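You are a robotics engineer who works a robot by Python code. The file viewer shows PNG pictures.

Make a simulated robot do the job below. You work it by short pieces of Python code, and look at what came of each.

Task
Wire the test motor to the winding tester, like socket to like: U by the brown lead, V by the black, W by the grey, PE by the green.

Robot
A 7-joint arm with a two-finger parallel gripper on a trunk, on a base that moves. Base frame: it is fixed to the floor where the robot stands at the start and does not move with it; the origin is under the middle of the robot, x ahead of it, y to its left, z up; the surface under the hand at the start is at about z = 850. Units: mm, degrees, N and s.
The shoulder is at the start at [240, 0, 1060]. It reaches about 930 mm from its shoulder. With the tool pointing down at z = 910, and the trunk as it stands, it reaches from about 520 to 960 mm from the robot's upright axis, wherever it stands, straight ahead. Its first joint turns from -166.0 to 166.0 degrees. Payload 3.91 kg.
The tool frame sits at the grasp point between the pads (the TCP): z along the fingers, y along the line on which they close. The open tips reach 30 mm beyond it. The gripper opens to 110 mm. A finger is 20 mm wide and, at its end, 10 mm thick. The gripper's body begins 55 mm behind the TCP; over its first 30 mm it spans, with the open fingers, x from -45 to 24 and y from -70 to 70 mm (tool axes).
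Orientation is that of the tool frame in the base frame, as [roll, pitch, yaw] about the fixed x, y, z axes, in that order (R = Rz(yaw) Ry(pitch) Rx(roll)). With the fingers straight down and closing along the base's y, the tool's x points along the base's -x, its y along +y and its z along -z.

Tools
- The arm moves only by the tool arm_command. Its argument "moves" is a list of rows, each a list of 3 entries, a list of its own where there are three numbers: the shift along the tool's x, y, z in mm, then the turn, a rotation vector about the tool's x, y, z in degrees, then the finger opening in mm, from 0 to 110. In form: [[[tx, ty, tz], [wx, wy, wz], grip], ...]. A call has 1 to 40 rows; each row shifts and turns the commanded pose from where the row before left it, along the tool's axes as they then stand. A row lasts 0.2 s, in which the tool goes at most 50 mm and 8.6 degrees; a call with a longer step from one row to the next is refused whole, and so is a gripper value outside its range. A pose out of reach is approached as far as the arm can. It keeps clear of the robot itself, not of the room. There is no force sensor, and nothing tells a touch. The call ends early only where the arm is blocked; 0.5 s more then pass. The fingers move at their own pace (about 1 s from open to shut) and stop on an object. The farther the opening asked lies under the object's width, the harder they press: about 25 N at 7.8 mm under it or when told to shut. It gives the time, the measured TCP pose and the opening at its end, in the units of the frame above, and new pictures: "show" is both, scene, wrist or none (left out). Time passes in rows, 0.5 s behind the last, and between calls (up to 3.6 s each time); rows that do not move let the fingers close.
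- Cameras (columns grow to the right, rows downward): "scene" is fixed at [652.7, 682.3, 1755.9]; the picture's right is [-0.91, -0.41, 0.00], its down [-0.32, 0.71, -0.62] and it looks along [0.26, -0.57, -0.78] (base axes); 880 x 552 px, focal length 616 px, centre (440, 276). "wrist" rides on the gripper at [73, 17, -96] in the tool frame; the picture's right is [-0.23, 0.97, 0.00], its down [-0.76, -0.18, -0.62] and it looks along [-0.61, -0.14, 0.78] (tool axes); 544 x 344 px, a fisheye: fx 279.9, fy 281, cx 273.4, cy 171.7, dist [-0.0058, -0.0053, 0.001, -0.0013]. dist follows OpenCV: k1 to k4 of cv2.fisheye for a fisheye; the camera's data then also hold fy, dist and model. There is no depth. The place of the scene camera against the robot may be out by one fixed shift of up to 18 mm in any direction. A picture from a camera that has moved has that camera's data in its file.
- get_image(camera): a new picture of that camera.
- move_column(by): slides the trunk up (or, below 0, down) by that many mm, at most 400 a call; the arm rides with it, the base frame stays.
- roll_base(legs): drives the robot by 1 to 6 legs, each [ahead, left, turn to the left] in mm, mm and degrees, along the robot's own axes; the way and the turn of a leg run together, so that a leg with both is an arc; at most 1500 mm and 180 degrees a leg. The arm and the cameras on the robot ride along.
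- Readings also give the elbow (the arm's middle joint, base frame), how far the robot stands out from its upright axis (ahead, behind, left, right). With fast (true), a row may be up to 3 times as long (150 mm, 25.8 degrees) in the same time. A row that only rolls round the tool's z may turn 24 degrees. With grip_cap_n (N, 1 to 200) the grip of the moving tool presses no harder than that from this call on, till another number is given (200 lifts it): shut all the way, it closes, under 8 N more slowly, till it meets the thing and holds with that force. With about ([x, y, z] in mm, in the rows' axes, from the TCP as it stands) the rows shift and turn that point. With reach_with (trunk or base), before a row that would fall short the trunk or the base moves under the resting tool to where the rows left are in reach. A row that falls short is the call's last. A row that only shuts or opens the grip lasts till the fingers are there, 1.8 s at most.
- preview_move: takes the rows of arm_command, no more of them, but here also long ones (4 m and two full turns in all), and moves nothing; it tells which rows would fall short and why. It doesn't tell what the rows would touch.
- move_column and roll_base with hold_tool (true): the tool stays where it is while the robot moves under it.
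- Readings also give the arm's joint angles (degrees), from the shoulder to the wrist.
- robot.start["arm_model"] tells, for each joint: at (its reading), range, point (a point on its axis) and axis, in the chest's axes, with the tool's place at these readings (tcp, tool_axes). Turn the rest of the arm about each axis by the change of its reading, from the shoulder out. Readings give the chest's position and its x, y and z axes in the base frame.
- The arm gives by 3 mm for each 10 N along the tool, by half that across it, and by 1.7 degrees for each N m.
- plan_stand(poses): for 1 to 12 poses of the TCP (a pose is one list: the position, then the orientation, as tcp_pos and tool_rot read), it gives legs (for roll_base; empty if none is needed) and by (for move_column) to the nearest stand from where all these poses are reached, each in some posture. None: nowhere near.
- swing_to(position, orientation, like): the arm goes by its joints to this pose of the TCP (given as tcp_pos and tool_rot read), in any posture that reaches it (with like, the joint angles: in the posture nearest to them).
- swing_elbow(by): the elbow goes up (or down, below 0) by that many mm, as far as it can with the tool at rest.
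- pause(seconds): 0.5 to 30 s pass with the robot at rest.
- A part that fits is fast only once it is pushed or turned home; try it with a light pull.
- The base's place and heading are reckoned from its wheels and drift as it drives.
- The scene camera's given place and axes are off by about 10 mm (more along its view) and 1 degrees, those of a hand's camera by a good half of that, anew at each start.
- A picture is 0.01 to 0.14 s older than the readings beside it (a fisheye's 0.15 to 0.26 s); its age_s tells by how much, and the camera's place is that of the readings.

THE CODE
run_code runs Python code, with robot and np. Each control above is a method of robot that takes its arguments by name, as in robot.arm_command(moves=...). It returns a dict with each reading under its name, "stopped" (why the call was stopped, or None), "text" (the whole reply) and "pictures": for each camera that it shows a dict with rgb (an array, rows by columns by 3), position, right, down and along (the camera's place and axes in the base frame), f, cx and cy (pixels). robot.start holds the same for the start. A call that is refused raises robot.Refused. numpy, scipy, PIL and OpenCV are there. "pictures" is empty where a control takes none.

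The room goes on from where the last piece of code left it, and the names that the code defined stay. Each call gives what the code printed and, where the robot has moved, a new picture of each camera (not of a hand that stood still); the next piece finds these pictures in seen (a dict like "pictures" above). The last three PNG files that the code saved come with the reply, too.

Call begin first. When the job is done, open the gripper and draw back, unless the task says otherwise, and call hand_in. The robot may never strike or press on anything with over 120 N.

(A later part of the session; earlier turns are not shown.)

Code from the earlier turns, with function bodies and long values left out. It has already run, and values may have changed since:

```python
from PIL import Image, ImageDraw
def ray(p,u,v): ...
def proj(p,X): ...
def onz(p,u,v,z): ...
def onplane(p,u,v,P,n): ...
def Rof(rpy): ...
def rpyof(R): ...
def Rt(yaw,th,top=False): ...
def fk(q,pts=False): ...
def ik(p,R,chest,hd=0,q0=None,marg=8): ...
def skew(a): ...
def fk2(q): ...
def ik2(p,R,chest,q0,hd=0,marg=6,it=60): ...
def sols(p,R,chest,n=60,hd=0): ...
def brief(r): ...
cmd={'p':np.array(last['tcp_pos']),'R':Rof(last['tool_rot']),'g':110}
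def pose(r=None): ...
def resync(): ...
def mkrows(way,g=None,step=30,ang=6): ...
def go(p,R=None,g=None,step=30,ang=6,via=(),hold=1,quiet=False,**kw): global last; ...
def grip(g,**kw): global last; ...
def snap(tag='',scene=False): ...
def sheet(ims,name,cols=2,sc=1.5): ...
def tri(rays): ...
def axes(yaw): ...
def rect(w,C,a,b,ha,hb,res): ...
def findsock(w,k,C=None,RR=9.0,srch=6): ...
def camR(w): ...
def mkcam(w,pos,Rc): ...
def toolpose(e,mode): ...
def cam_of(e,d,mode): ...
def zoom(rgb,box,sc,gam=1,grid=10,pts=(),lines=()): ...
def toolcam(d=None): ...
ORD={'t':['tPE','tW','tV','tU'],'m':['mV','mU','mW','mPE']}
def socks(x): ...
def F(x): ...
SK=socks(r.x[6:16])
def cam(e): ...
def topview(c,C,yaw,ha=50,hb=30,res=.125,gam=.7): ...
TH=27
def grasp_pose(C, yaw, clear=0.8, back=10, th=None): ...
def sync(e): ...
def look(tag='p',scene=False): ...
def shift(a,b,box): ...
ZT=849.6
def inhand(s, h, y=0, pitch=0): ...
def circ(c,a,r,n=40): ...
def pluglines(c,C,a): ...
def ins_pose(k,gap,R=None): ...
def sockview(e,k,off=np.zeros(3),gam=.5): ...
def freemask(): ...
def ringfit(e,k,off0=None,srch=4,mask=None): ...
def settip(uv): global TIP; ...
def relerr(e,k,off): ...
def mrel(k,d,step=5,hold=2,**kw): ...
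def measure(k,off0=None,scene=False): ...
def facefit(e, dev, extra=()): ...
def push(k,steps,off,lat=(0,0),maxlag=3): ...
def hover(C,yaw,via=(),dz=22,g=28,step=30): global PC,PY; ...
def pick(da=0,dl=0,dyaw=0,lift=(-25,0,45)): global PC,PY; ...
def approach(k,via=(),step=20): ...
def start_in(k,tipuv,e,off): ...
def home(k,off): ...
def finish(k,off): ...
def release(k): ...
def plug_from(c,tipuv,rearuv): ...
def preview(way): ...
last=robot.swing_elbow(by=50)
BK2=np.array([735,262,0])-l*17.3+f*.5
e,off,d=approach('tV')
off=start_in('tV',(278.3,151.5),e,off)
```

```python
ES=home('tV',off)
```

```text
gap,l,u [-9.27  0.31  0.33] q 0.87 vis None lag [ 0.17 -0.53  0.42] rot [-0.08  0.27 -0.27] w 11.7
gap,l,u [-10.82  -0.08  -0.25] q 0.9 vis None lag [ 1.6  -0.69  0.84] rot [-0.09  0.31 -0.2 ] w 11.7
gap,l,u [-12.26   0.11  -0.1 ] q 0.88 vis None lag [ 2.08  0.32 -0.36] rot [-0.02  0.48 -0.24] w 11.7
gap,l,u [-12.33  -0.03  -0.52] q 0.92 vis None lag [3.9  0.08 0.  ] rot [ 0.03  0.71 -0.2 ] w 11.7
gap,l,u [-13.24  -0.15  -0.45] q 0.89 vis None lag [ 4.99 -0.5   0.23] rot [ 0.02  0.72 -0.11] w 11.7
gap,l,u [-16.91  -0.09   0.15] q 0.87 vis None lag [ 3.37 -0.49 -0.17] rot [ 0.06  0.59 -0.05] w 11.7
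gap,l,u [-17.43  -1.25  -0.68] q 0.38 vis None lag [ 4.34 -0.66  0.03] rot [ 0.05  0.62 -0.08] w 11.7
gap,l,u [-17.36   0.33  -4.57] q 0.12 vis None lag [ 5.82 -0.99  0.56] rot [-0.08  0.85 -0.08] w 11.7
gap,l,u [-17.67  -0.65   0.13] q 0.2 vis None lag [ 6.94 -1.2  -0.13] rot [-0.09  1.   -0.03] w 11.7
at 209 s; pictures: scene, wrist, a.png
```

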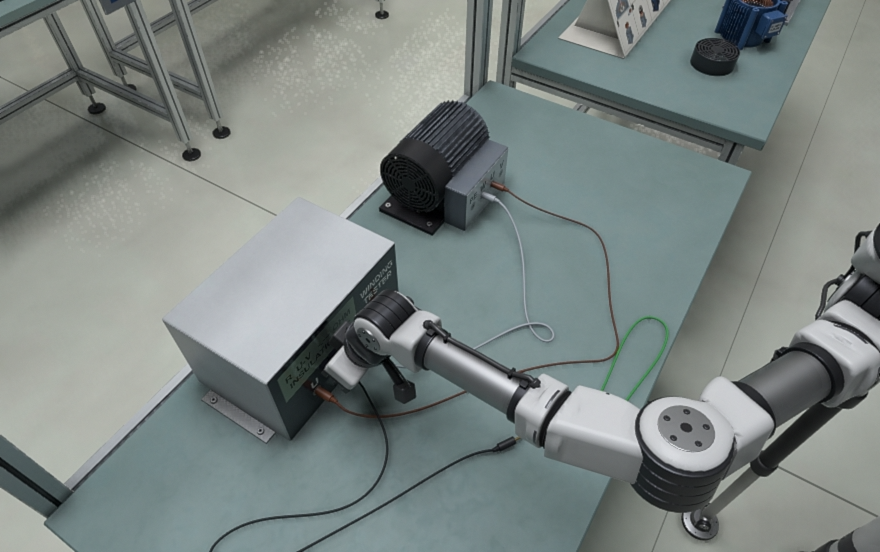

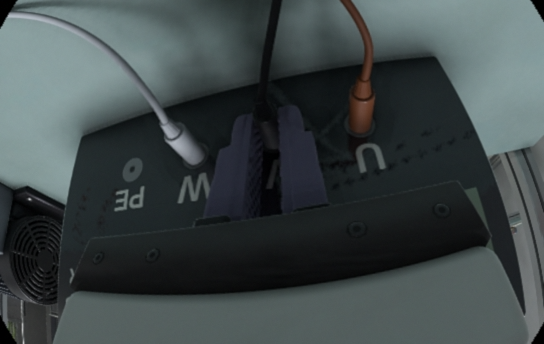

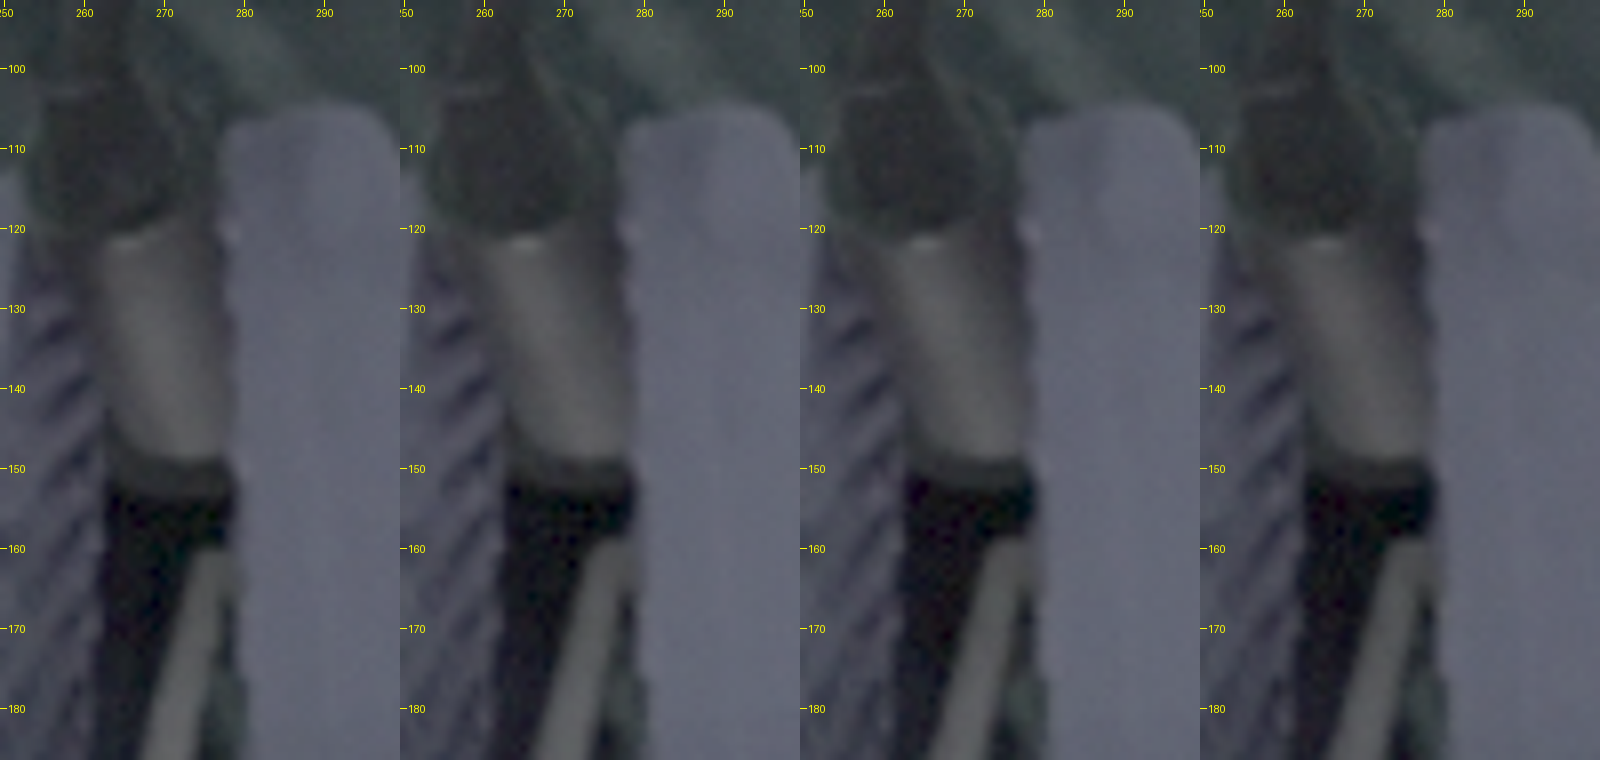

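```python
finish('tV',off)
Image.open('a.png').save('b.png')
go([770,305,975],Rt(-129,TH),via=[([860,280,1020],Rt(-40,20)),([810,290,1010],Rt(-90,20))],g=28);look('p')
e=hover(BK2-axes(-129)[0]*1,-129.3)
```

```text
gap,l,u [-17.9    0.75  -2.28] q 0.29 vis None lag [-1.25 -0.47  1.16] rot [ 0.02 -0.07  0.05] w 11.7
gap,l,u [-17.65  -0.5   -1.25] q 0.16 vis None lag [ 4.62 -1.07  0.13] rot [-0.04  0.76 -0.05] w 11.7
gap,l,u [-17.51  -0.19 -10.39] q 0.27 vis None lag [ 1.14 -1.21  0.63] rot [ 0.03  0.38 -0.06] w 11.7
grip 21.5 None
at [947.2 293.  983.4] err [ 0.15 -0.27 -1.8 ] rot [ 0.23 -0.02 -0.02] w 21.5 q [-69  98  94  86 -94 -60  -9] elz 1188.3
at [770.3 305.9 976.2] err [0.3 0.9 1.2] rot [-0.1   0.2  -0.25] w 27.4 q [ -75   95   92   82 -119 -103  120] elz 1161.9
at [733.  286.1 903.9] err [1.56 1.13 1.12] rot [-0.02  0.13  0.15] w 27.4 q [ -80   90   96   93 -114  -97  117] elz 1124.4
at 222 s; pictures: scene, wrist, b.png, a.png
```

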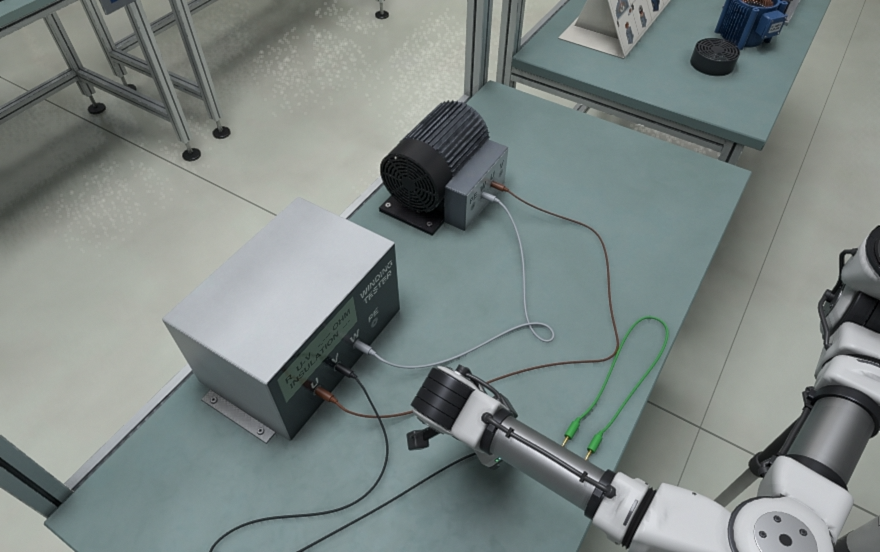

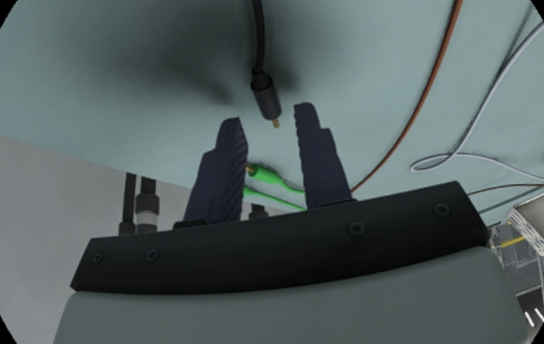

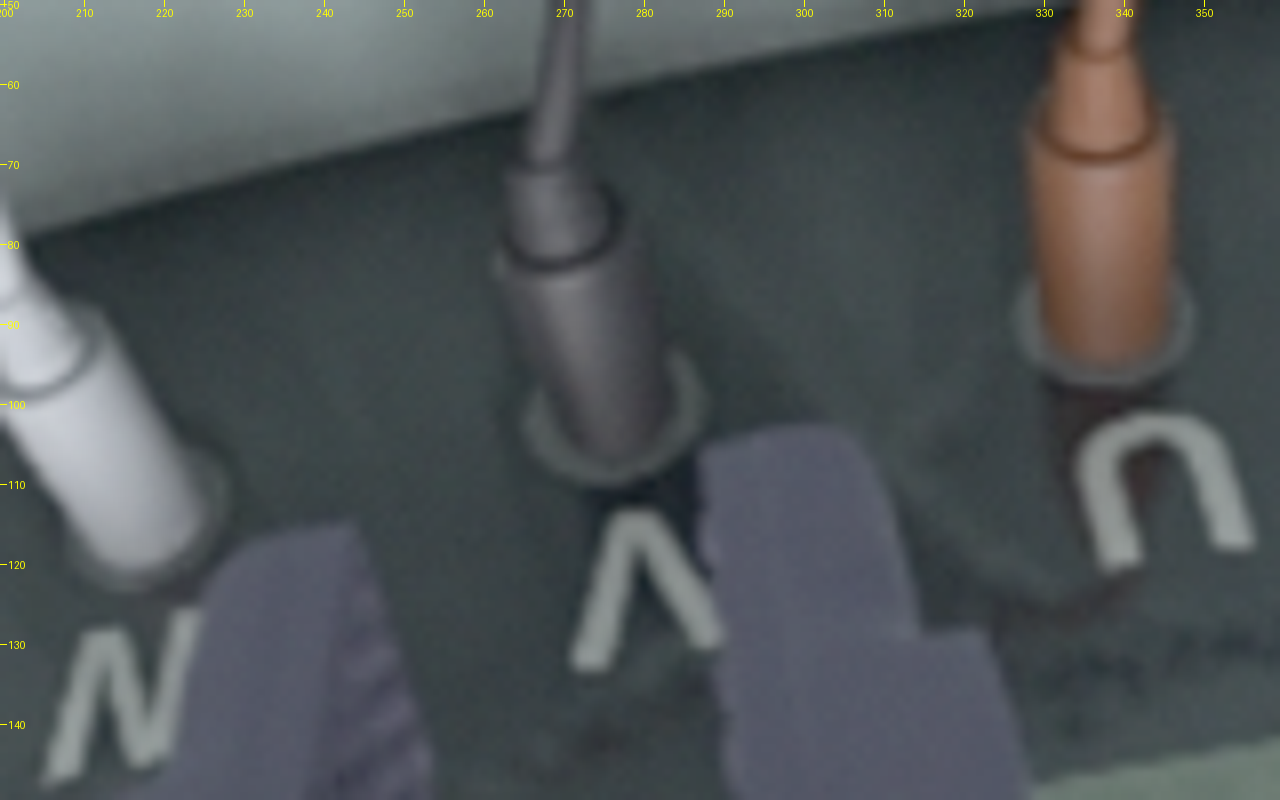

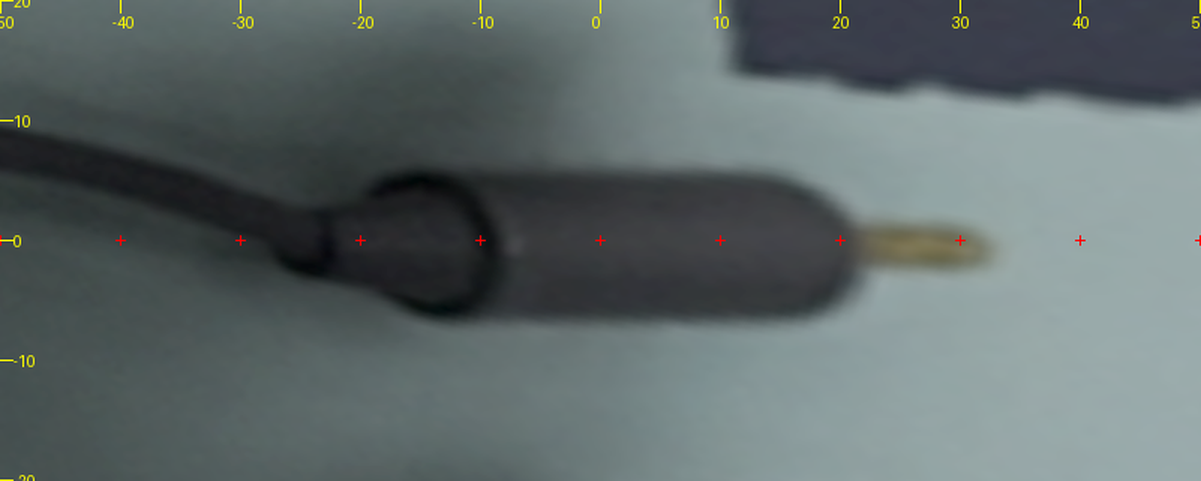

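```python
pick(2.0,-.4,0,lift=(-15,15,70))
```

```text
at [730.1 283.8 880.2] err [ 0.23  0.12 -0.68] rot [-0.06 -0.07  0.35] w 27.4 q [ -81   88   97   93 -112  -95  117] elz 1109.9
tip height -0.0734431408538967
grip 11.6 None
at [751.  286.  964.8] err [ 0.33 -0.04  2.1 ] rot [ 0.05  0.06 -0.06] w 11.6 q [ -78   95   91   89 -119 -101  116] elz 1150.6
at 227 s; pictures: scene, wrist, a.png
```

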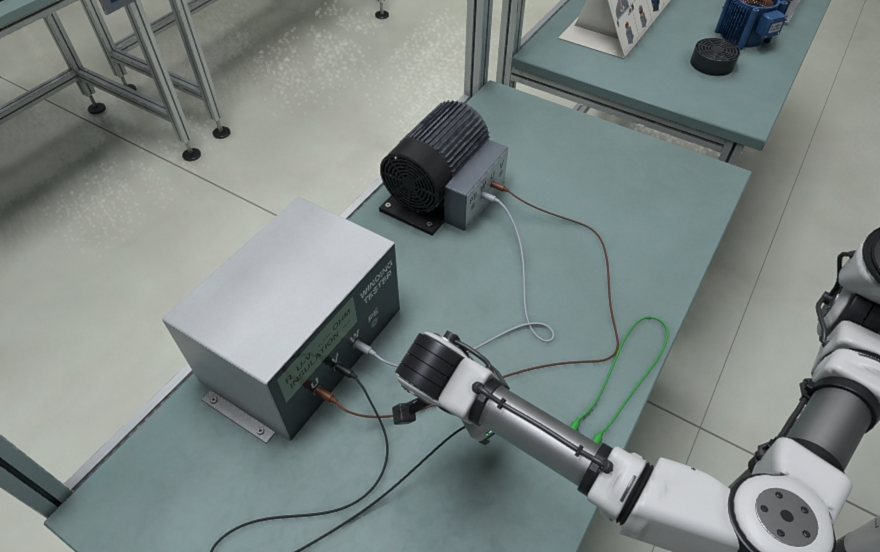

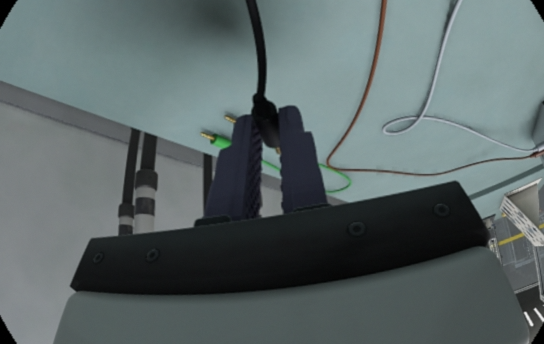

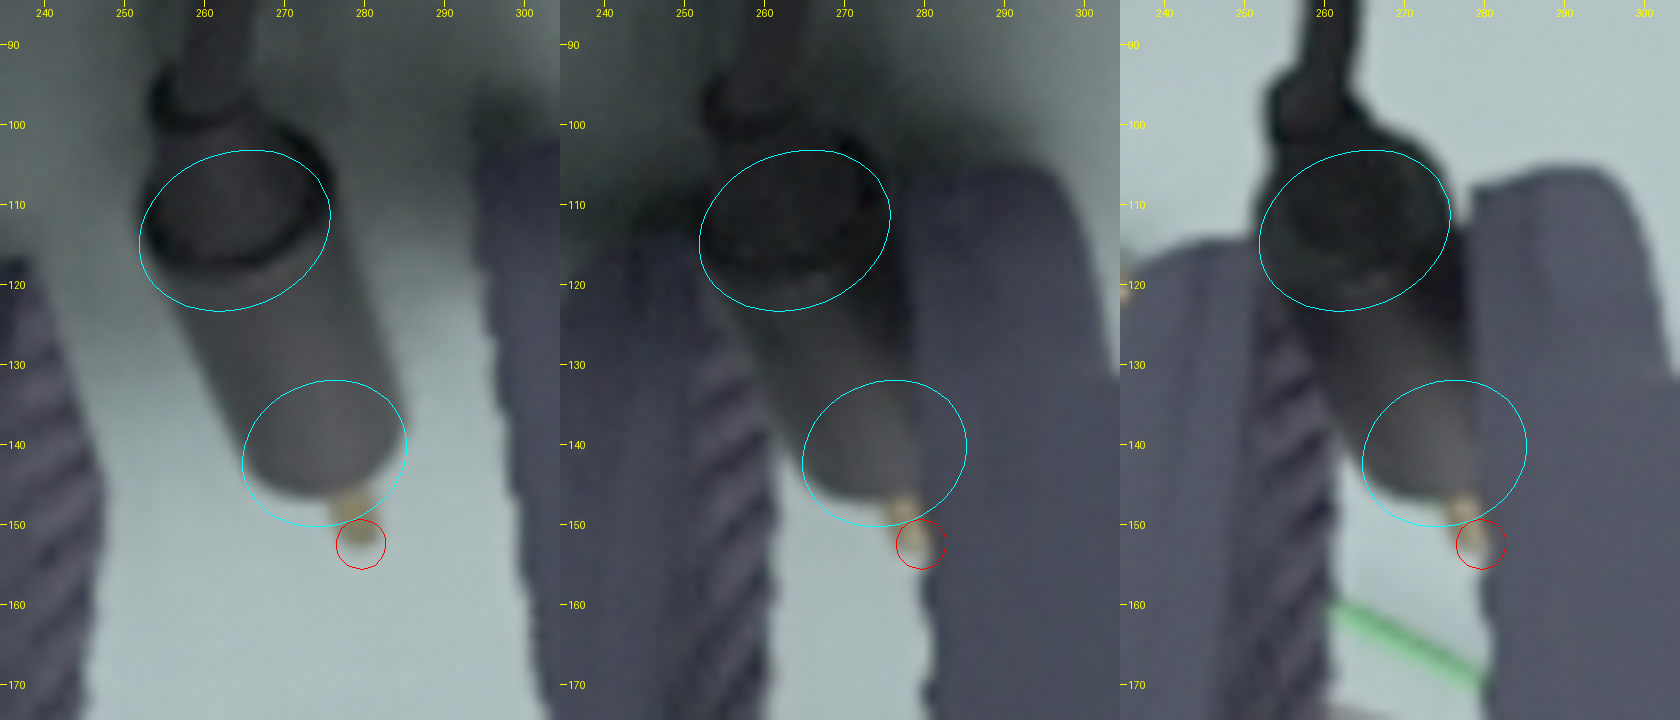

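```python
HC,HA=inhand(7.6,5.6,0,.3);settip((278.3,150.6))
go([770,60,1060],Rt(-60,TH),via=[([760,230,1060],Rt(-100,TH))],step=20,ang=5)
go([790,-150,1040],Rt(-25,TH),step=20,ang=5);look('m')
```

```text
tip shift [ 0.07 -0.34  0.2 ]
at [ 769.4   59.2 1060. ] err [-0.6 -0.8  0. ] rot [-0.39  0.08 -0.34] w 11.7 q [ -78  107   80  122 -118  -63   16] elz 1235.1
at [ 790.3 -149.6 1039.9] err [ 0.3  0.4 -0.1] rot [-0.25 -0.33  0.25] w 11.7 q [-40 108  83 122 -85 -72 -62] elz 1233.9
at 233 s; pictures: scene, wrist
```

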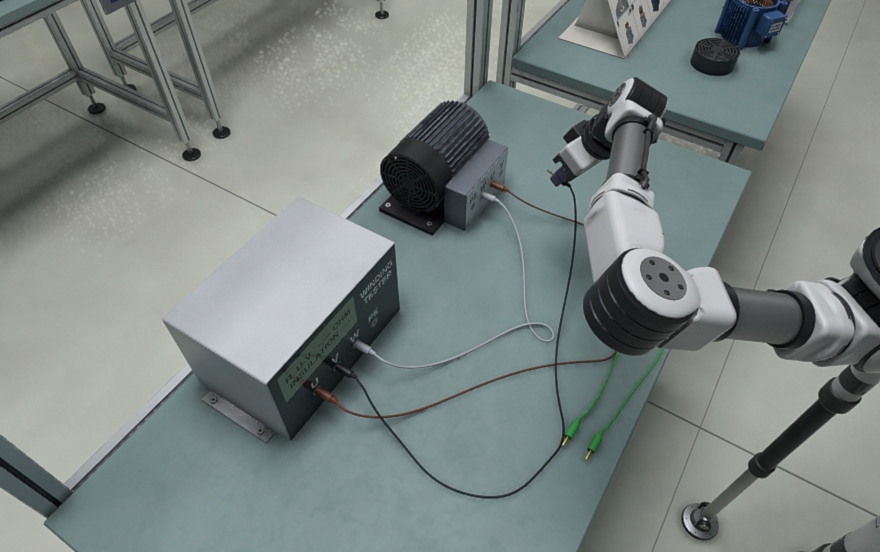

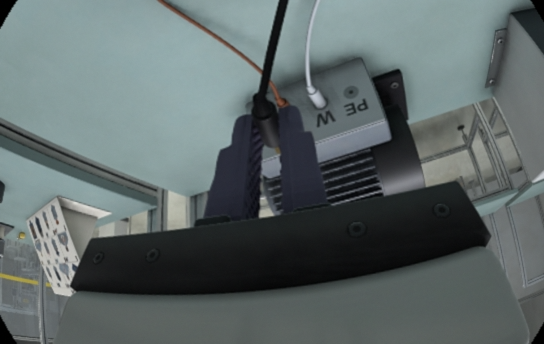

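```python
go([845,-270,1010],Rt(-8,TH),via=[([830,-290,1050],Rt(-10,TH))],step=20,ang=5);look('m')
e,off,d=approach('mV')
```

```text
at [ 843.  -272.9 1010.4] err [-2.  -2.9  0.4] rot [ 0.13  0.28 -0.15] w 11.7 q [-13 105  92  99 -78 -81 -80] elz 1209.0
at [ 888.6 -241.2  927.5] err [ 1.25 -0.15  2.28] rot [ 0.18 -0.02  0.12] w 11.7 q [-16  98  98  96 -71 -74 -77] elz 1163.2
off [-0.18 -1.34  0.29] q 0.98 -> gap,left,up [ 8.27 -5.24 -1.18] {'mPE': [-0.1, -0.8, 0.5]}
at 239 s; pictures: scene, wrist, a.png
```

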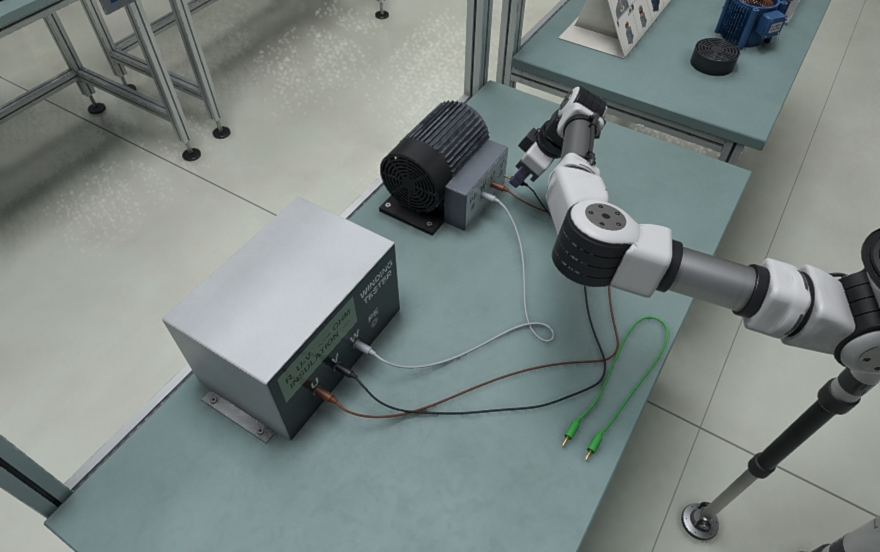

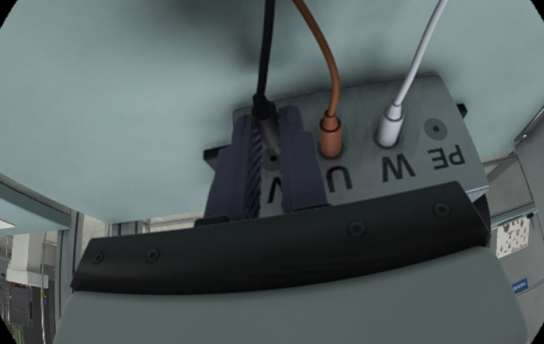

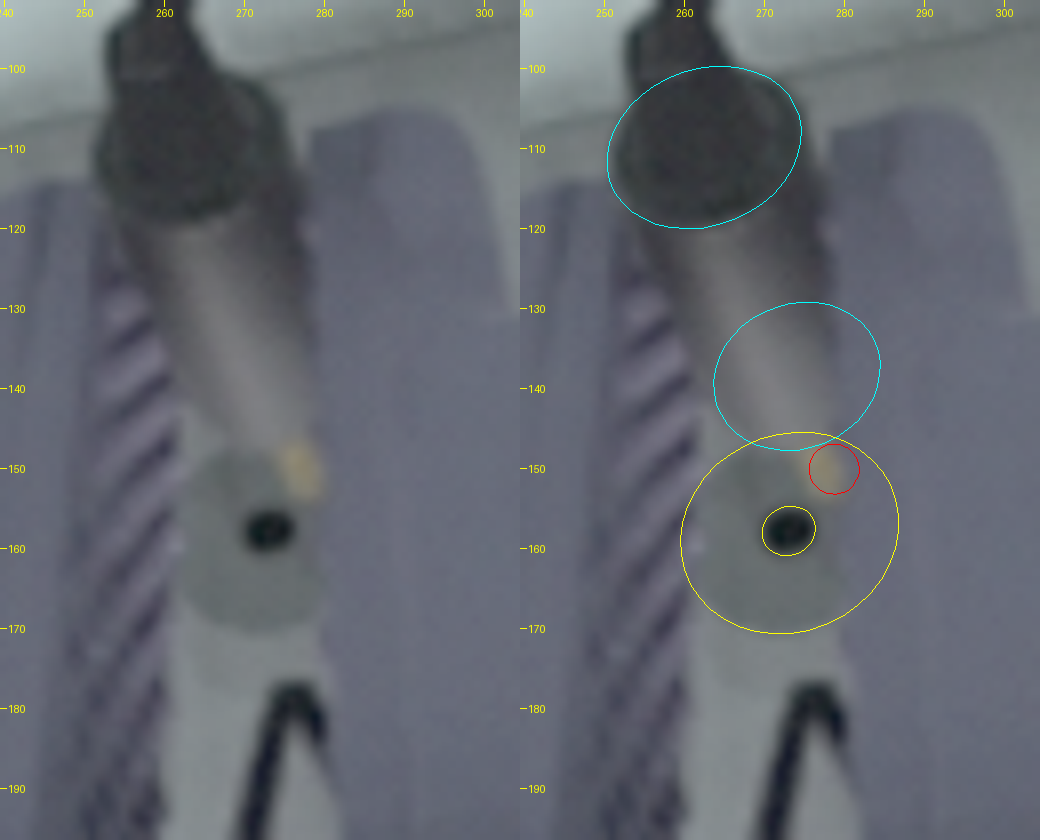

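```python
def start_in(k,tipuv,e,off):
    settip(tipuv);d=relerr(e,k,off);B=np.array([0,.25,0])
    nb=[(j,off-(X-SK[j])) for j in ORD[k[0]] if j!=k for uv,sc,X in [findsock(cam(e),j)] if sc>.95]
    def meas():
        e,off,d=measure(k);q=ringfit(e,k)[1]
        if nb and q<.92:
            o2=np.mean([findsock(cam(e),j)[2]-SK[j]+r for j,r in nb],0);off=o2;d=relerr(e,k,off);print('  by neighbour',d)
        return e,off,d
    mrel(k,d-B-[5,0,0],quiet=True);e,off,d=meas()
    mrel(k,(d-B)*[1,.8,.8]-[2,0,0],quiet=True);e,off,d=meas()
    ES=push(k,[2.5,2,2,2],off,(d-B)[1:]*.5,maxlag=2.7)
    sheet([zoom(x['w']['rgb'],(250,92,300,187),8,.5) for x in [e]+ES[-3:]],'a.png',4,1);return off
off=start_in('mV',(278.0,151.0),e,off)
```

```text
tip shift [ 0.14 -0.56  0.39]
off [-0.24 -1.78  0.51] q 0.95 -> gap,left,up [ 5.77 -0.05 -0.06] {'mPE': [-0.2, -1.4, 0.7]}
off [-0.13 -0.95 -0.34] q 0.94 -> gap,left,up [ 2.84  0.67 -1.5 ] {'mPE': [0.0, 0.0, -0.1]}
gap,l,u [-0.59  0.49 -0.1 ] q 0.93 vis None lag [-0.93 -0.1   0.49] rot [0.03 0.01 0.01] w 11.8
gap,l,u [-1.66  0.04 -0.1 ] q 0.94 vis None lag [-0.01 -0.87  0.79] rot [ 0.    0.02 -0.08] w 11.8
gap,l,u [-3.92  0.51 -0.2 ] q 0.96 vis None lag [-0.27 -0.86  0.88] rot [-0.05  0.02 -0.13] w 11.8
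gap,l,u [-5.41  0.54 -0.13] q 0.97 vis None lag [ 0.19 -0.82 -0.45] rot [-0.06  0.14 -0.14] w 11.8
at 244 s; pictures: scene, wrist, a.png
```

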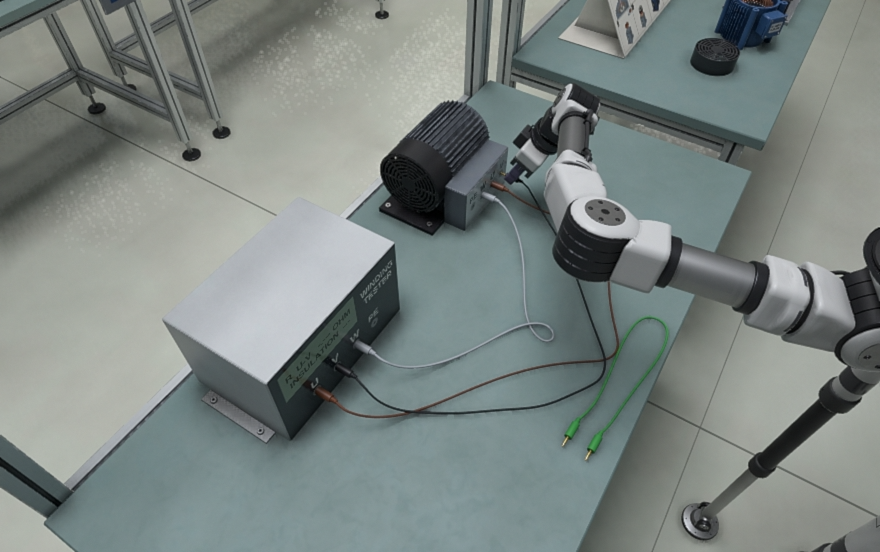

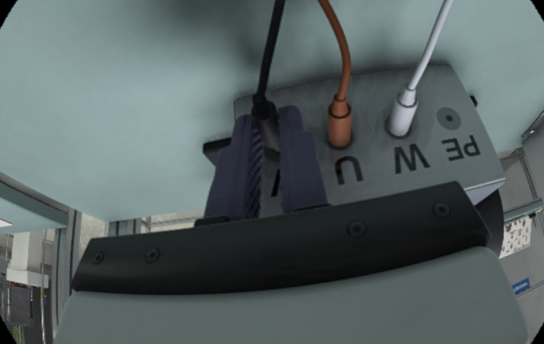

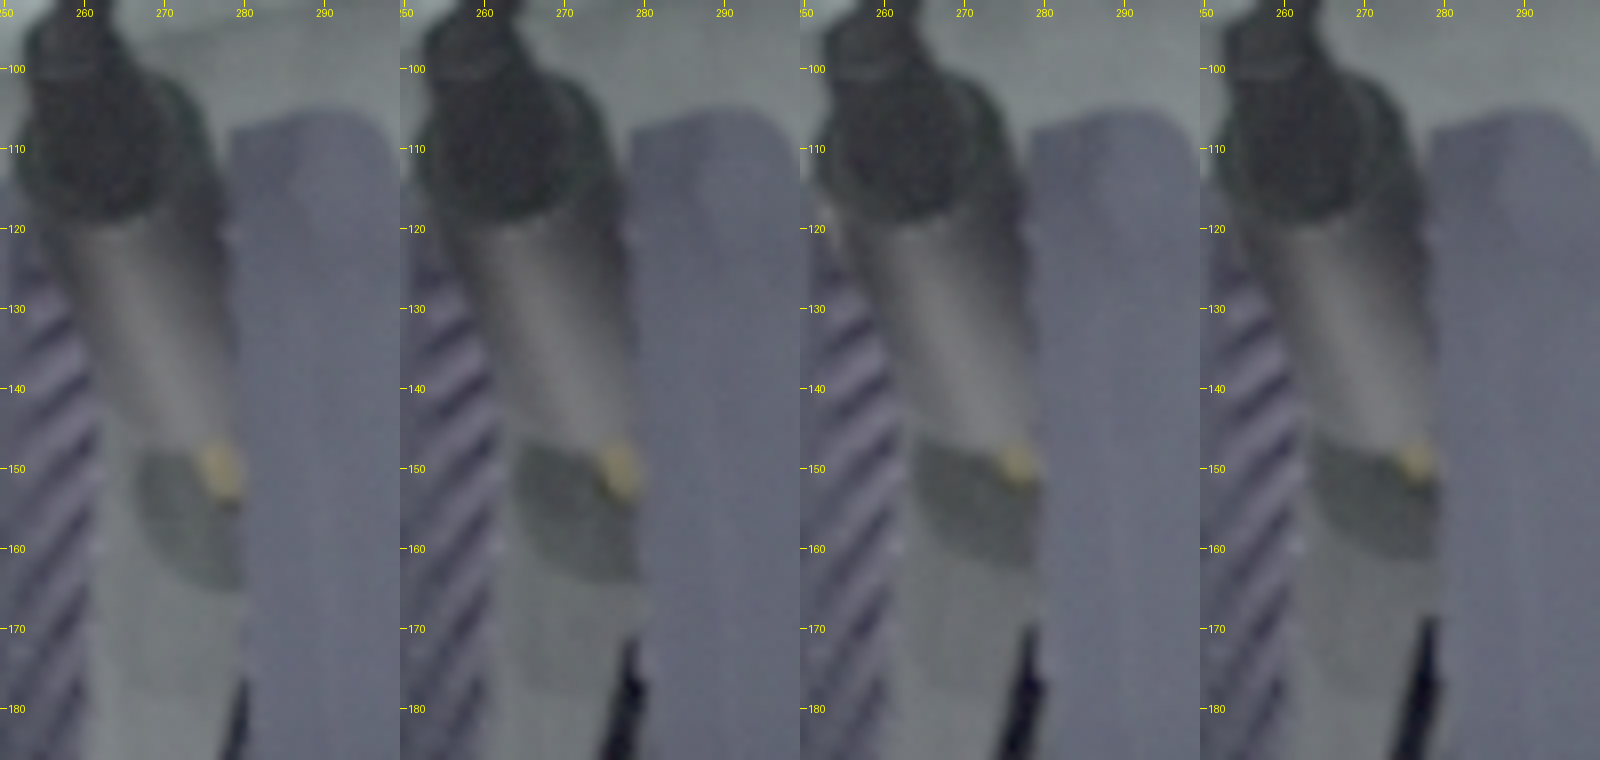

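```python
ES=home('mV',off)
```

```text
gap,l,u [-7.95  0.55 -0.09] q 0.95 vis None lag [ 0.63 -0.62  0.42] rot [ 0.    0.19 -0.05] w 11.8
gap,l,u [-10.29   0.31  -0.51] q 0.94 vis None lag [ 1.26 -0.09  0.62] rot [-0.01  0.25 -0.04] w 11.8
gap,l,u [-11.92   0.11  -0.18] q 0.94 vis None lag [ 1.59 -0.77  0.31] rot [ 0.04  0.34 -0.02] w 11.8
gap,l,u [-12.31   0.3   -0.39] q 0.92 vis None lag [ 3.17 -0.49  0.19] rot [0.14 0.38 0.1 ] w 11.8
gap,l,u [-13.74   0.63   0.17] q 0.93 vis None lag [ 3.65 -0.47 -0.11] rot [ 0.13  0.62 -0.  ] w 11.8
gap,l,u [-17.     1.4    2.33] q 0.82 vis None lag [2.37 0.26 0.49] rot [0.1  0.63 0.05] w 11.8
gap,l,u [-18.07   1.25   2.37] q 0.89 vis None lag [ 2.82 -0.58  0.04] rot [0.07 0.61 0.04] w 11.8
gap,l,u [-17.37   1.73   1.74] q 0.68 vis None lag [ 4.95 -0.95 -0.28] rot [0.14 0.74 0.03] w 11.8
gap,l,u [-17.69   0.34   1.88] q 0.81 vis None lag [ 6.06 -0.99 -0.43] rot [0.1  0.9  0.01] w 11.8
gap,l,u [-17.81  -0.08   1.97] q 0.57 vis None lag [ 7.36 -0.71 -0.43] rot [0.25 1.08 0.06] w 11.8
at 252 s; pictures: scene, wrist, a.png
```

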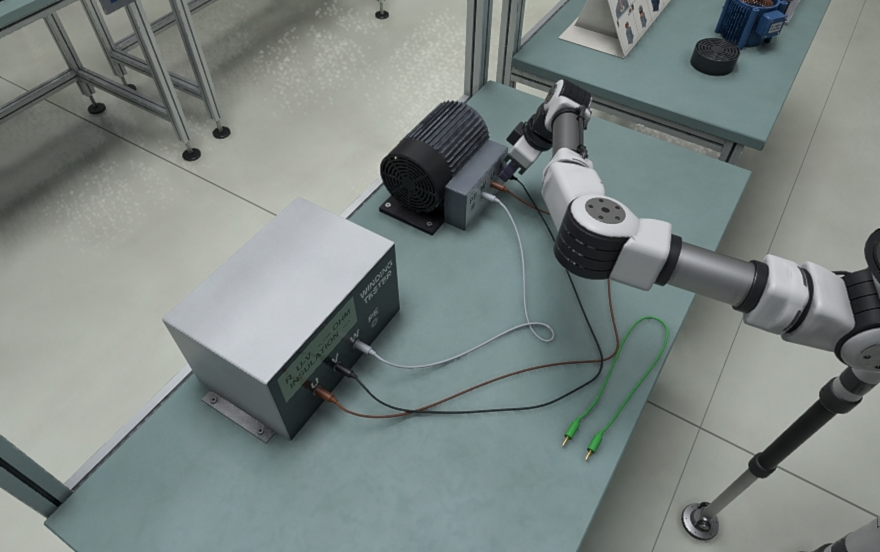

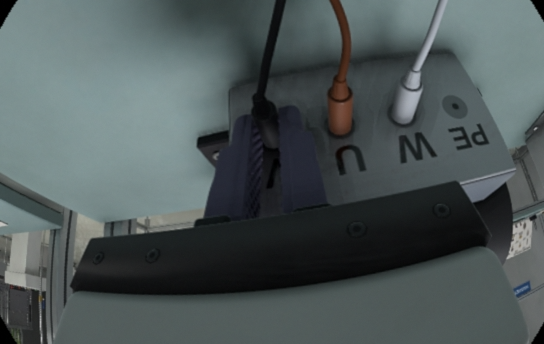

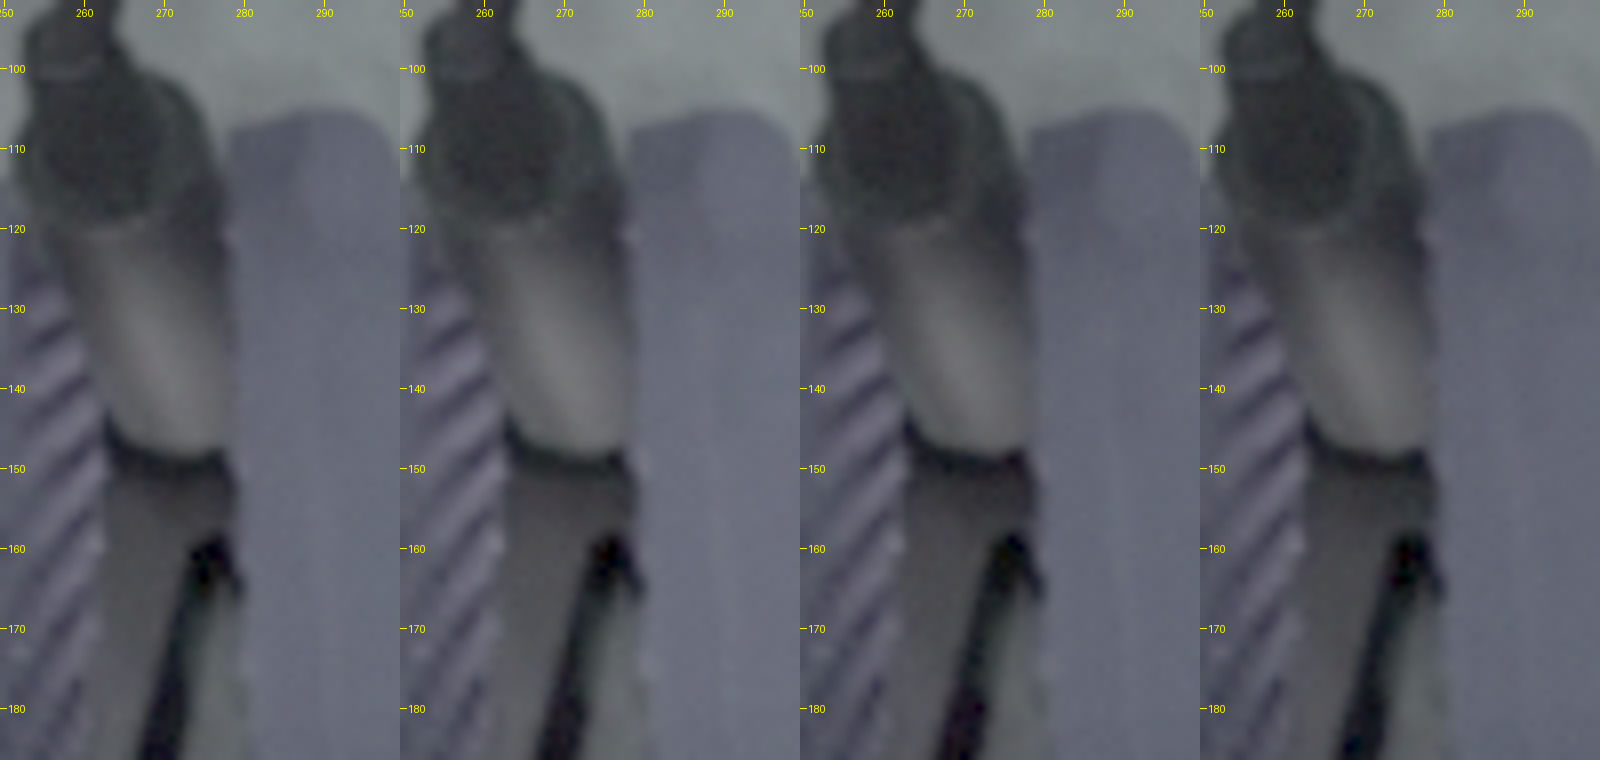

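```python
push('mV',[-7],off,maxlag=9)
grip(20);mrel('mV',[-3.5,0,0],quiet=True);grip(0);a=look('m')
E=push('mV',[3,2,1.5],off,maxlag=9)
sheet([zoom(x['w']['rgb'],(250,92,300,187),8,.5) for x in [a]+E],'b.png',4,1)
finish('mV',off)
```

```text
gap,l,u [-17.68   0.38   1.64] q 0.85 vis None lag [ 0.85 -0.94 -0.37] rot [-0.22  0.32 -0.08] w 11.8
grip 19.5 None
grip 11.8 None
gap,l,u [-15.29   0.09   0.25] q 0.92 vis None lag [ 2.77 -0.67 -0.72] rot [ 0.09  0.41 -0.01] w 11.8
gap,l,u [-15.41   0.43   0.42] q 0.88 vis None lag [ 4.55 -0.66 -1.01] rot [0.14 0.65 0.  ] w 11.8
gap,l,u [-14.78   0.26   0.19] q 0.81 vis None lag [ 6.58  0.23 -0.67] rot [0.28 0.85 0.13] w 11.8
gap,l,u [-14.88   0.2   -0.13] q 0.92 vis None lag [-1.14  0.1  -1.48] rot [-0.12 -0.14 -0.11] w 11.8
gap,l,u [-15.4    0.53   0.14] q 0.92 vis None lag [ 4.09  0.19 -1.64] rot [0.16 0.39 0.14] w 11.8
gap,l,u [-15.34   0.69   0.28] q 0.92 vis None lag [ 0.41  0.48 -1.05] rot [0.03 0.29 0.05] w 11.8
grip 21.8 None
at [ 875.8 -243.4  983. ] err [ 2.09  0.44 -0.07] rot [ 0.17 -0.23  0.44] w 21.8 q [-16 103  94  97 -76 -78 -77] elz 1194.4
at 265 s; pictures: scene, wrist, b.png, a.png
```

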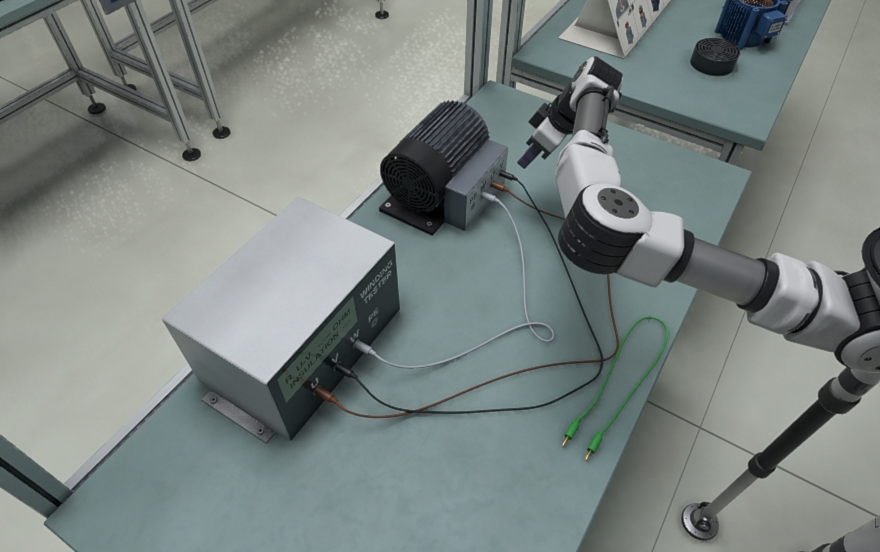

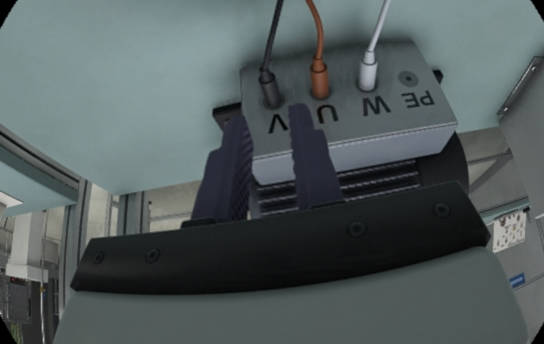

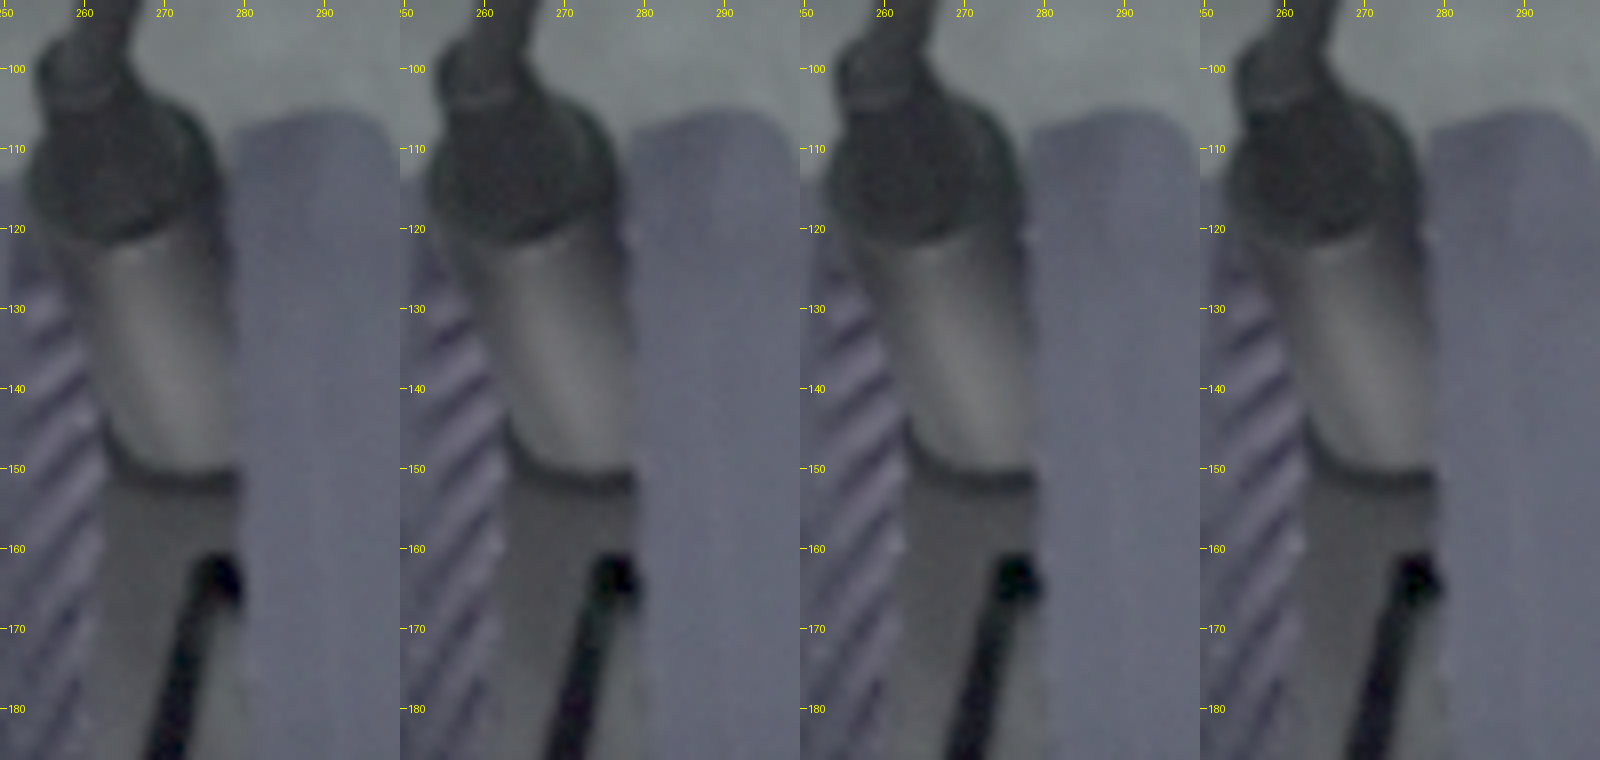

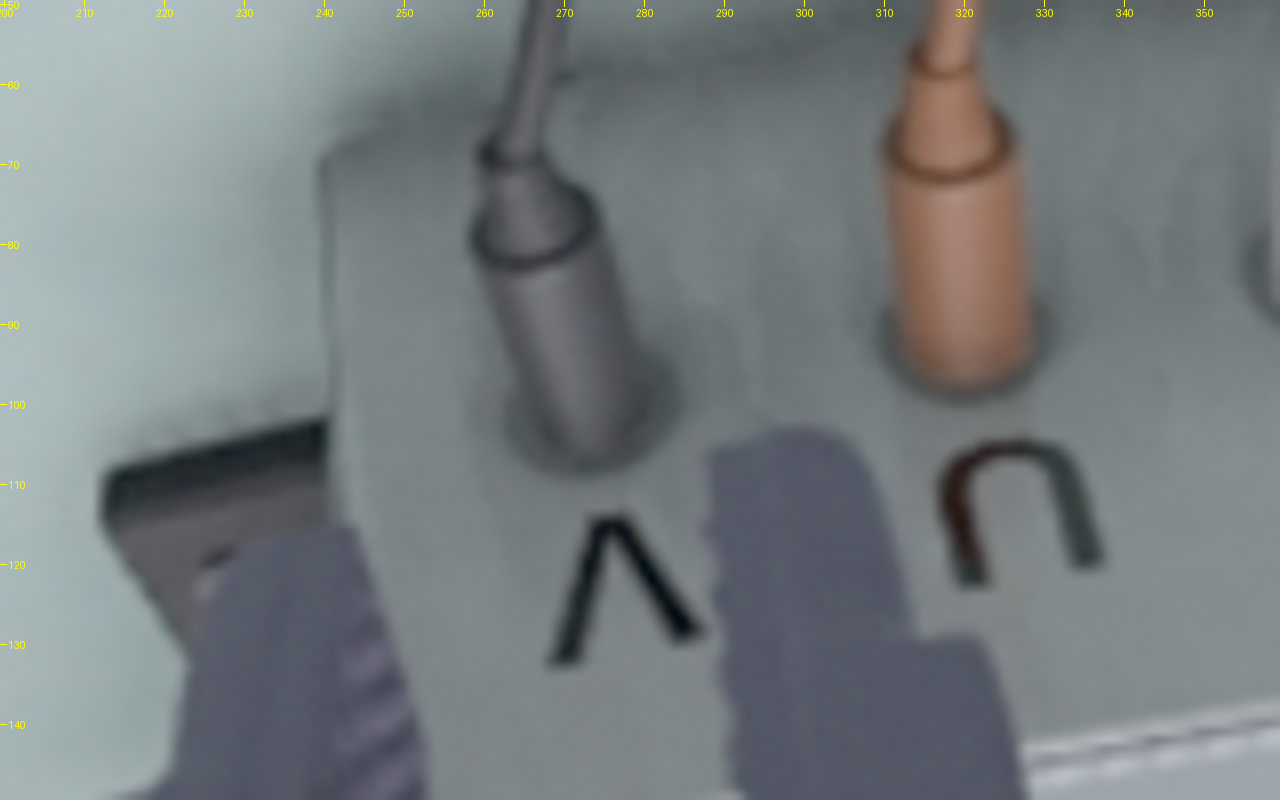

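```python
go([800,-60,1040],Rt(10,TH),g=28)
brief(last)
q0=last['joint angles']
for b in [(20,20),(0,0),(-20,0),(0,-30)]:
    ch=np.array([140+b[0],b[1],1130]);print(b)
    for nm,(p,R) in dict(g1=grasp_pose([637,213,0],79,0),g2=grasp_pose([596,220,0],79,0),tPE=ins_pose('tPE',-18),mPE=ins_pose('mPE',-18)).items():
        q,e,el=ik2(p,R,ch,q0,it=150);print('  ',nm,q.round(0),round(e,1),el.round(0))
```

```text
at [ 798.5  -60.  1038.6] err [-1.5  0.  -1.4] rot [-0.19  0.07 -0.29] w 27.5 q [-46 106  81 124 -82 -88 -90] elz 1222.7
{'t': 267.2, 'tcp_pos': [798.5, -60.0, 1038.6], 'tool_rot': [-179.8, 26.9, -170.2], 'gripper_width': 27.5, 'joint angles': [-45.9, 106.3, 81.1, 123.9, -81.5, -87.6, -89.7], 'elbow': [603.9, 274.8, 1222.7], 'robot x, y, heading': [100.4, 50.9, 0.0], 'chest position': [240.8, 50.6, 1117.6], 'stopped': None}
(20, 20)
   g1 [ -76.   97.  105.  129.  -66.  -93. -134.] 0.0 [ 379.  360. 1165.]
   g2 [ -82.   98.  106.  136.  -65.  -92. -135.] 0.4 [ 342.  370. 1169.]
   tPE [-48.  88.  91.  64. -85. -62.  -9.] 0.0 [ 526.  265. 1119.]
   mPE [-26.  93.  96.  80. -73. -66. -52.] 0.0 [ 600.  144. 1142.]
(0, 0)
   g1 [ -76.   97.  105.  125.  -66.  -91. -130.] 0.4 [ 358.  340. 1162.]
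   g2 [ -82.   97.  105.  131.  -64.  -91. -131.] 0.0 [ 322.  351. 1166.]
   tPE [-45.  88.  90.  54. -87. -62.  -2.] 0.1 [ 521.  227. 1116.]
   mPE [-26.  92.  96.  76. -74. -66. -47.] 0.0 [ 579.  125. 1138.]
(-20, 0)
   g1 [ -74.   96.  104.  121.  -66.  -91. -129.] 0.2 [ 353.  335. 1161.]
   g2 [ -80.   97.  105.  128.  -65.  -91. -130.] 0.0 [ 318.  347. 1164.]
   tPE [-40.  88.  89.  45. -88. -63.   3.] 0.5 [ 520.  202. 1115.]
   mPE [-23.  91.  95.  70. -75. -65. -43.] 0.1 [ 565.  109. 1135.]
(0, -30)
   g1 [ -80.   96.  104.  123.  -65.  -90. -125.] 0.2 [ 338.  317. 1160.]
   g2 [ -86.   97.  105.  130.  -63.  -90. -126.] 0.0 [ 299.  325. 1163.]
   tPE [-45.  87.  89.  50. -89. -63.   3.] 0.4 [ 520.  198. 1115.]
   mPE [-29.  92.  95.  77. -74. -65. -45.] 0.0 [ 571.  116. 1137.]
at 267 s; pictures: scene, wrist
```

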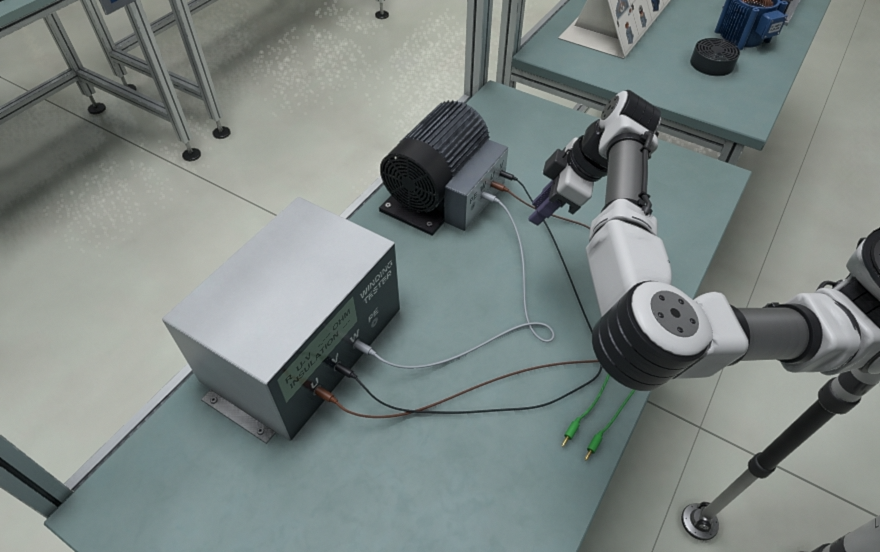

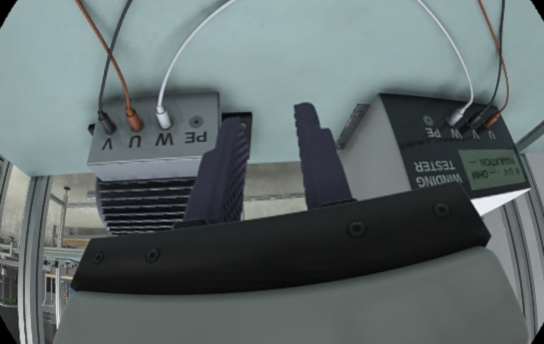

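```python
def pe(e): return {k:(lambda r:((r[2]-SK[k]).round(2),round(float(r[1]),2)))(findsock(cam(e),k)) for k in('mPE','tPE')}
ea=look('x');print(pe(ea));pa,Ra=cmd['p'].copy(),cmd['R'].copy()
last=robot.roll_base(legs=[[-100,-50,0]]);brief(last);look('x')
go(pa,Ra,hold=2);eb=look('x');print(pe(eb))
print(toolpose(eb,'avg')[0]-pa)
go([680,190,985],Rt(79,20),via=[([740,80,1020],Rt(45,20))],hold=2);e=look('p',True)
sheet([topview(cam(e),[616,213,ZT+6],79,60,60,.15)],'a.png',1,1)
```

```text
{'mPE': (array([-0.01, -0.11, -0.71]), 0.98), 'tPE': (array([-0.67, -4.79,  0.17]), 0.96)}
{'t': 268.9, 'tcp_pos': [696.4, -109.3, 1041.1], 'tool_rot': [-179.8, 26.9, -170.2], 'gripper_width': 27.5, 'joint angles': [-45.8, 106.3, 81.1, 123.9, -81.6, -87.6, -89.8], 'elbow': [505.1, 221.6, 1224.4], 'robot x, y, heading': [-0.3, 4.0, 0.3], 'chest position': [138.6, 0.4, 1117.6], 'stopped': None}
at [ 796.6  -60.1 1038.9] err [-0.96 -1.   -0.66] rot [ 0.1   0.1  -0.06] w 27.5 q [-46 104  84 107 -79 -83 -73] elz 1203.3
{'mPE': (array([-0.13, -0.94, -0.33]), 0.97), 'tPE': (array([-0.64, -4.54,  1.89]), 0.96)}
[-1.06 -0.45 -0.82]
at [681.  189.5 984.7] err [ 1.  -0.5 -0.3] rot [-0.05 -0.28  0.1 ] w 27.5 q [ -74  102   89  114  -84  -96 -119] elz 1194.2
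at 273 s; pictures: scene, wrist, a.png
```

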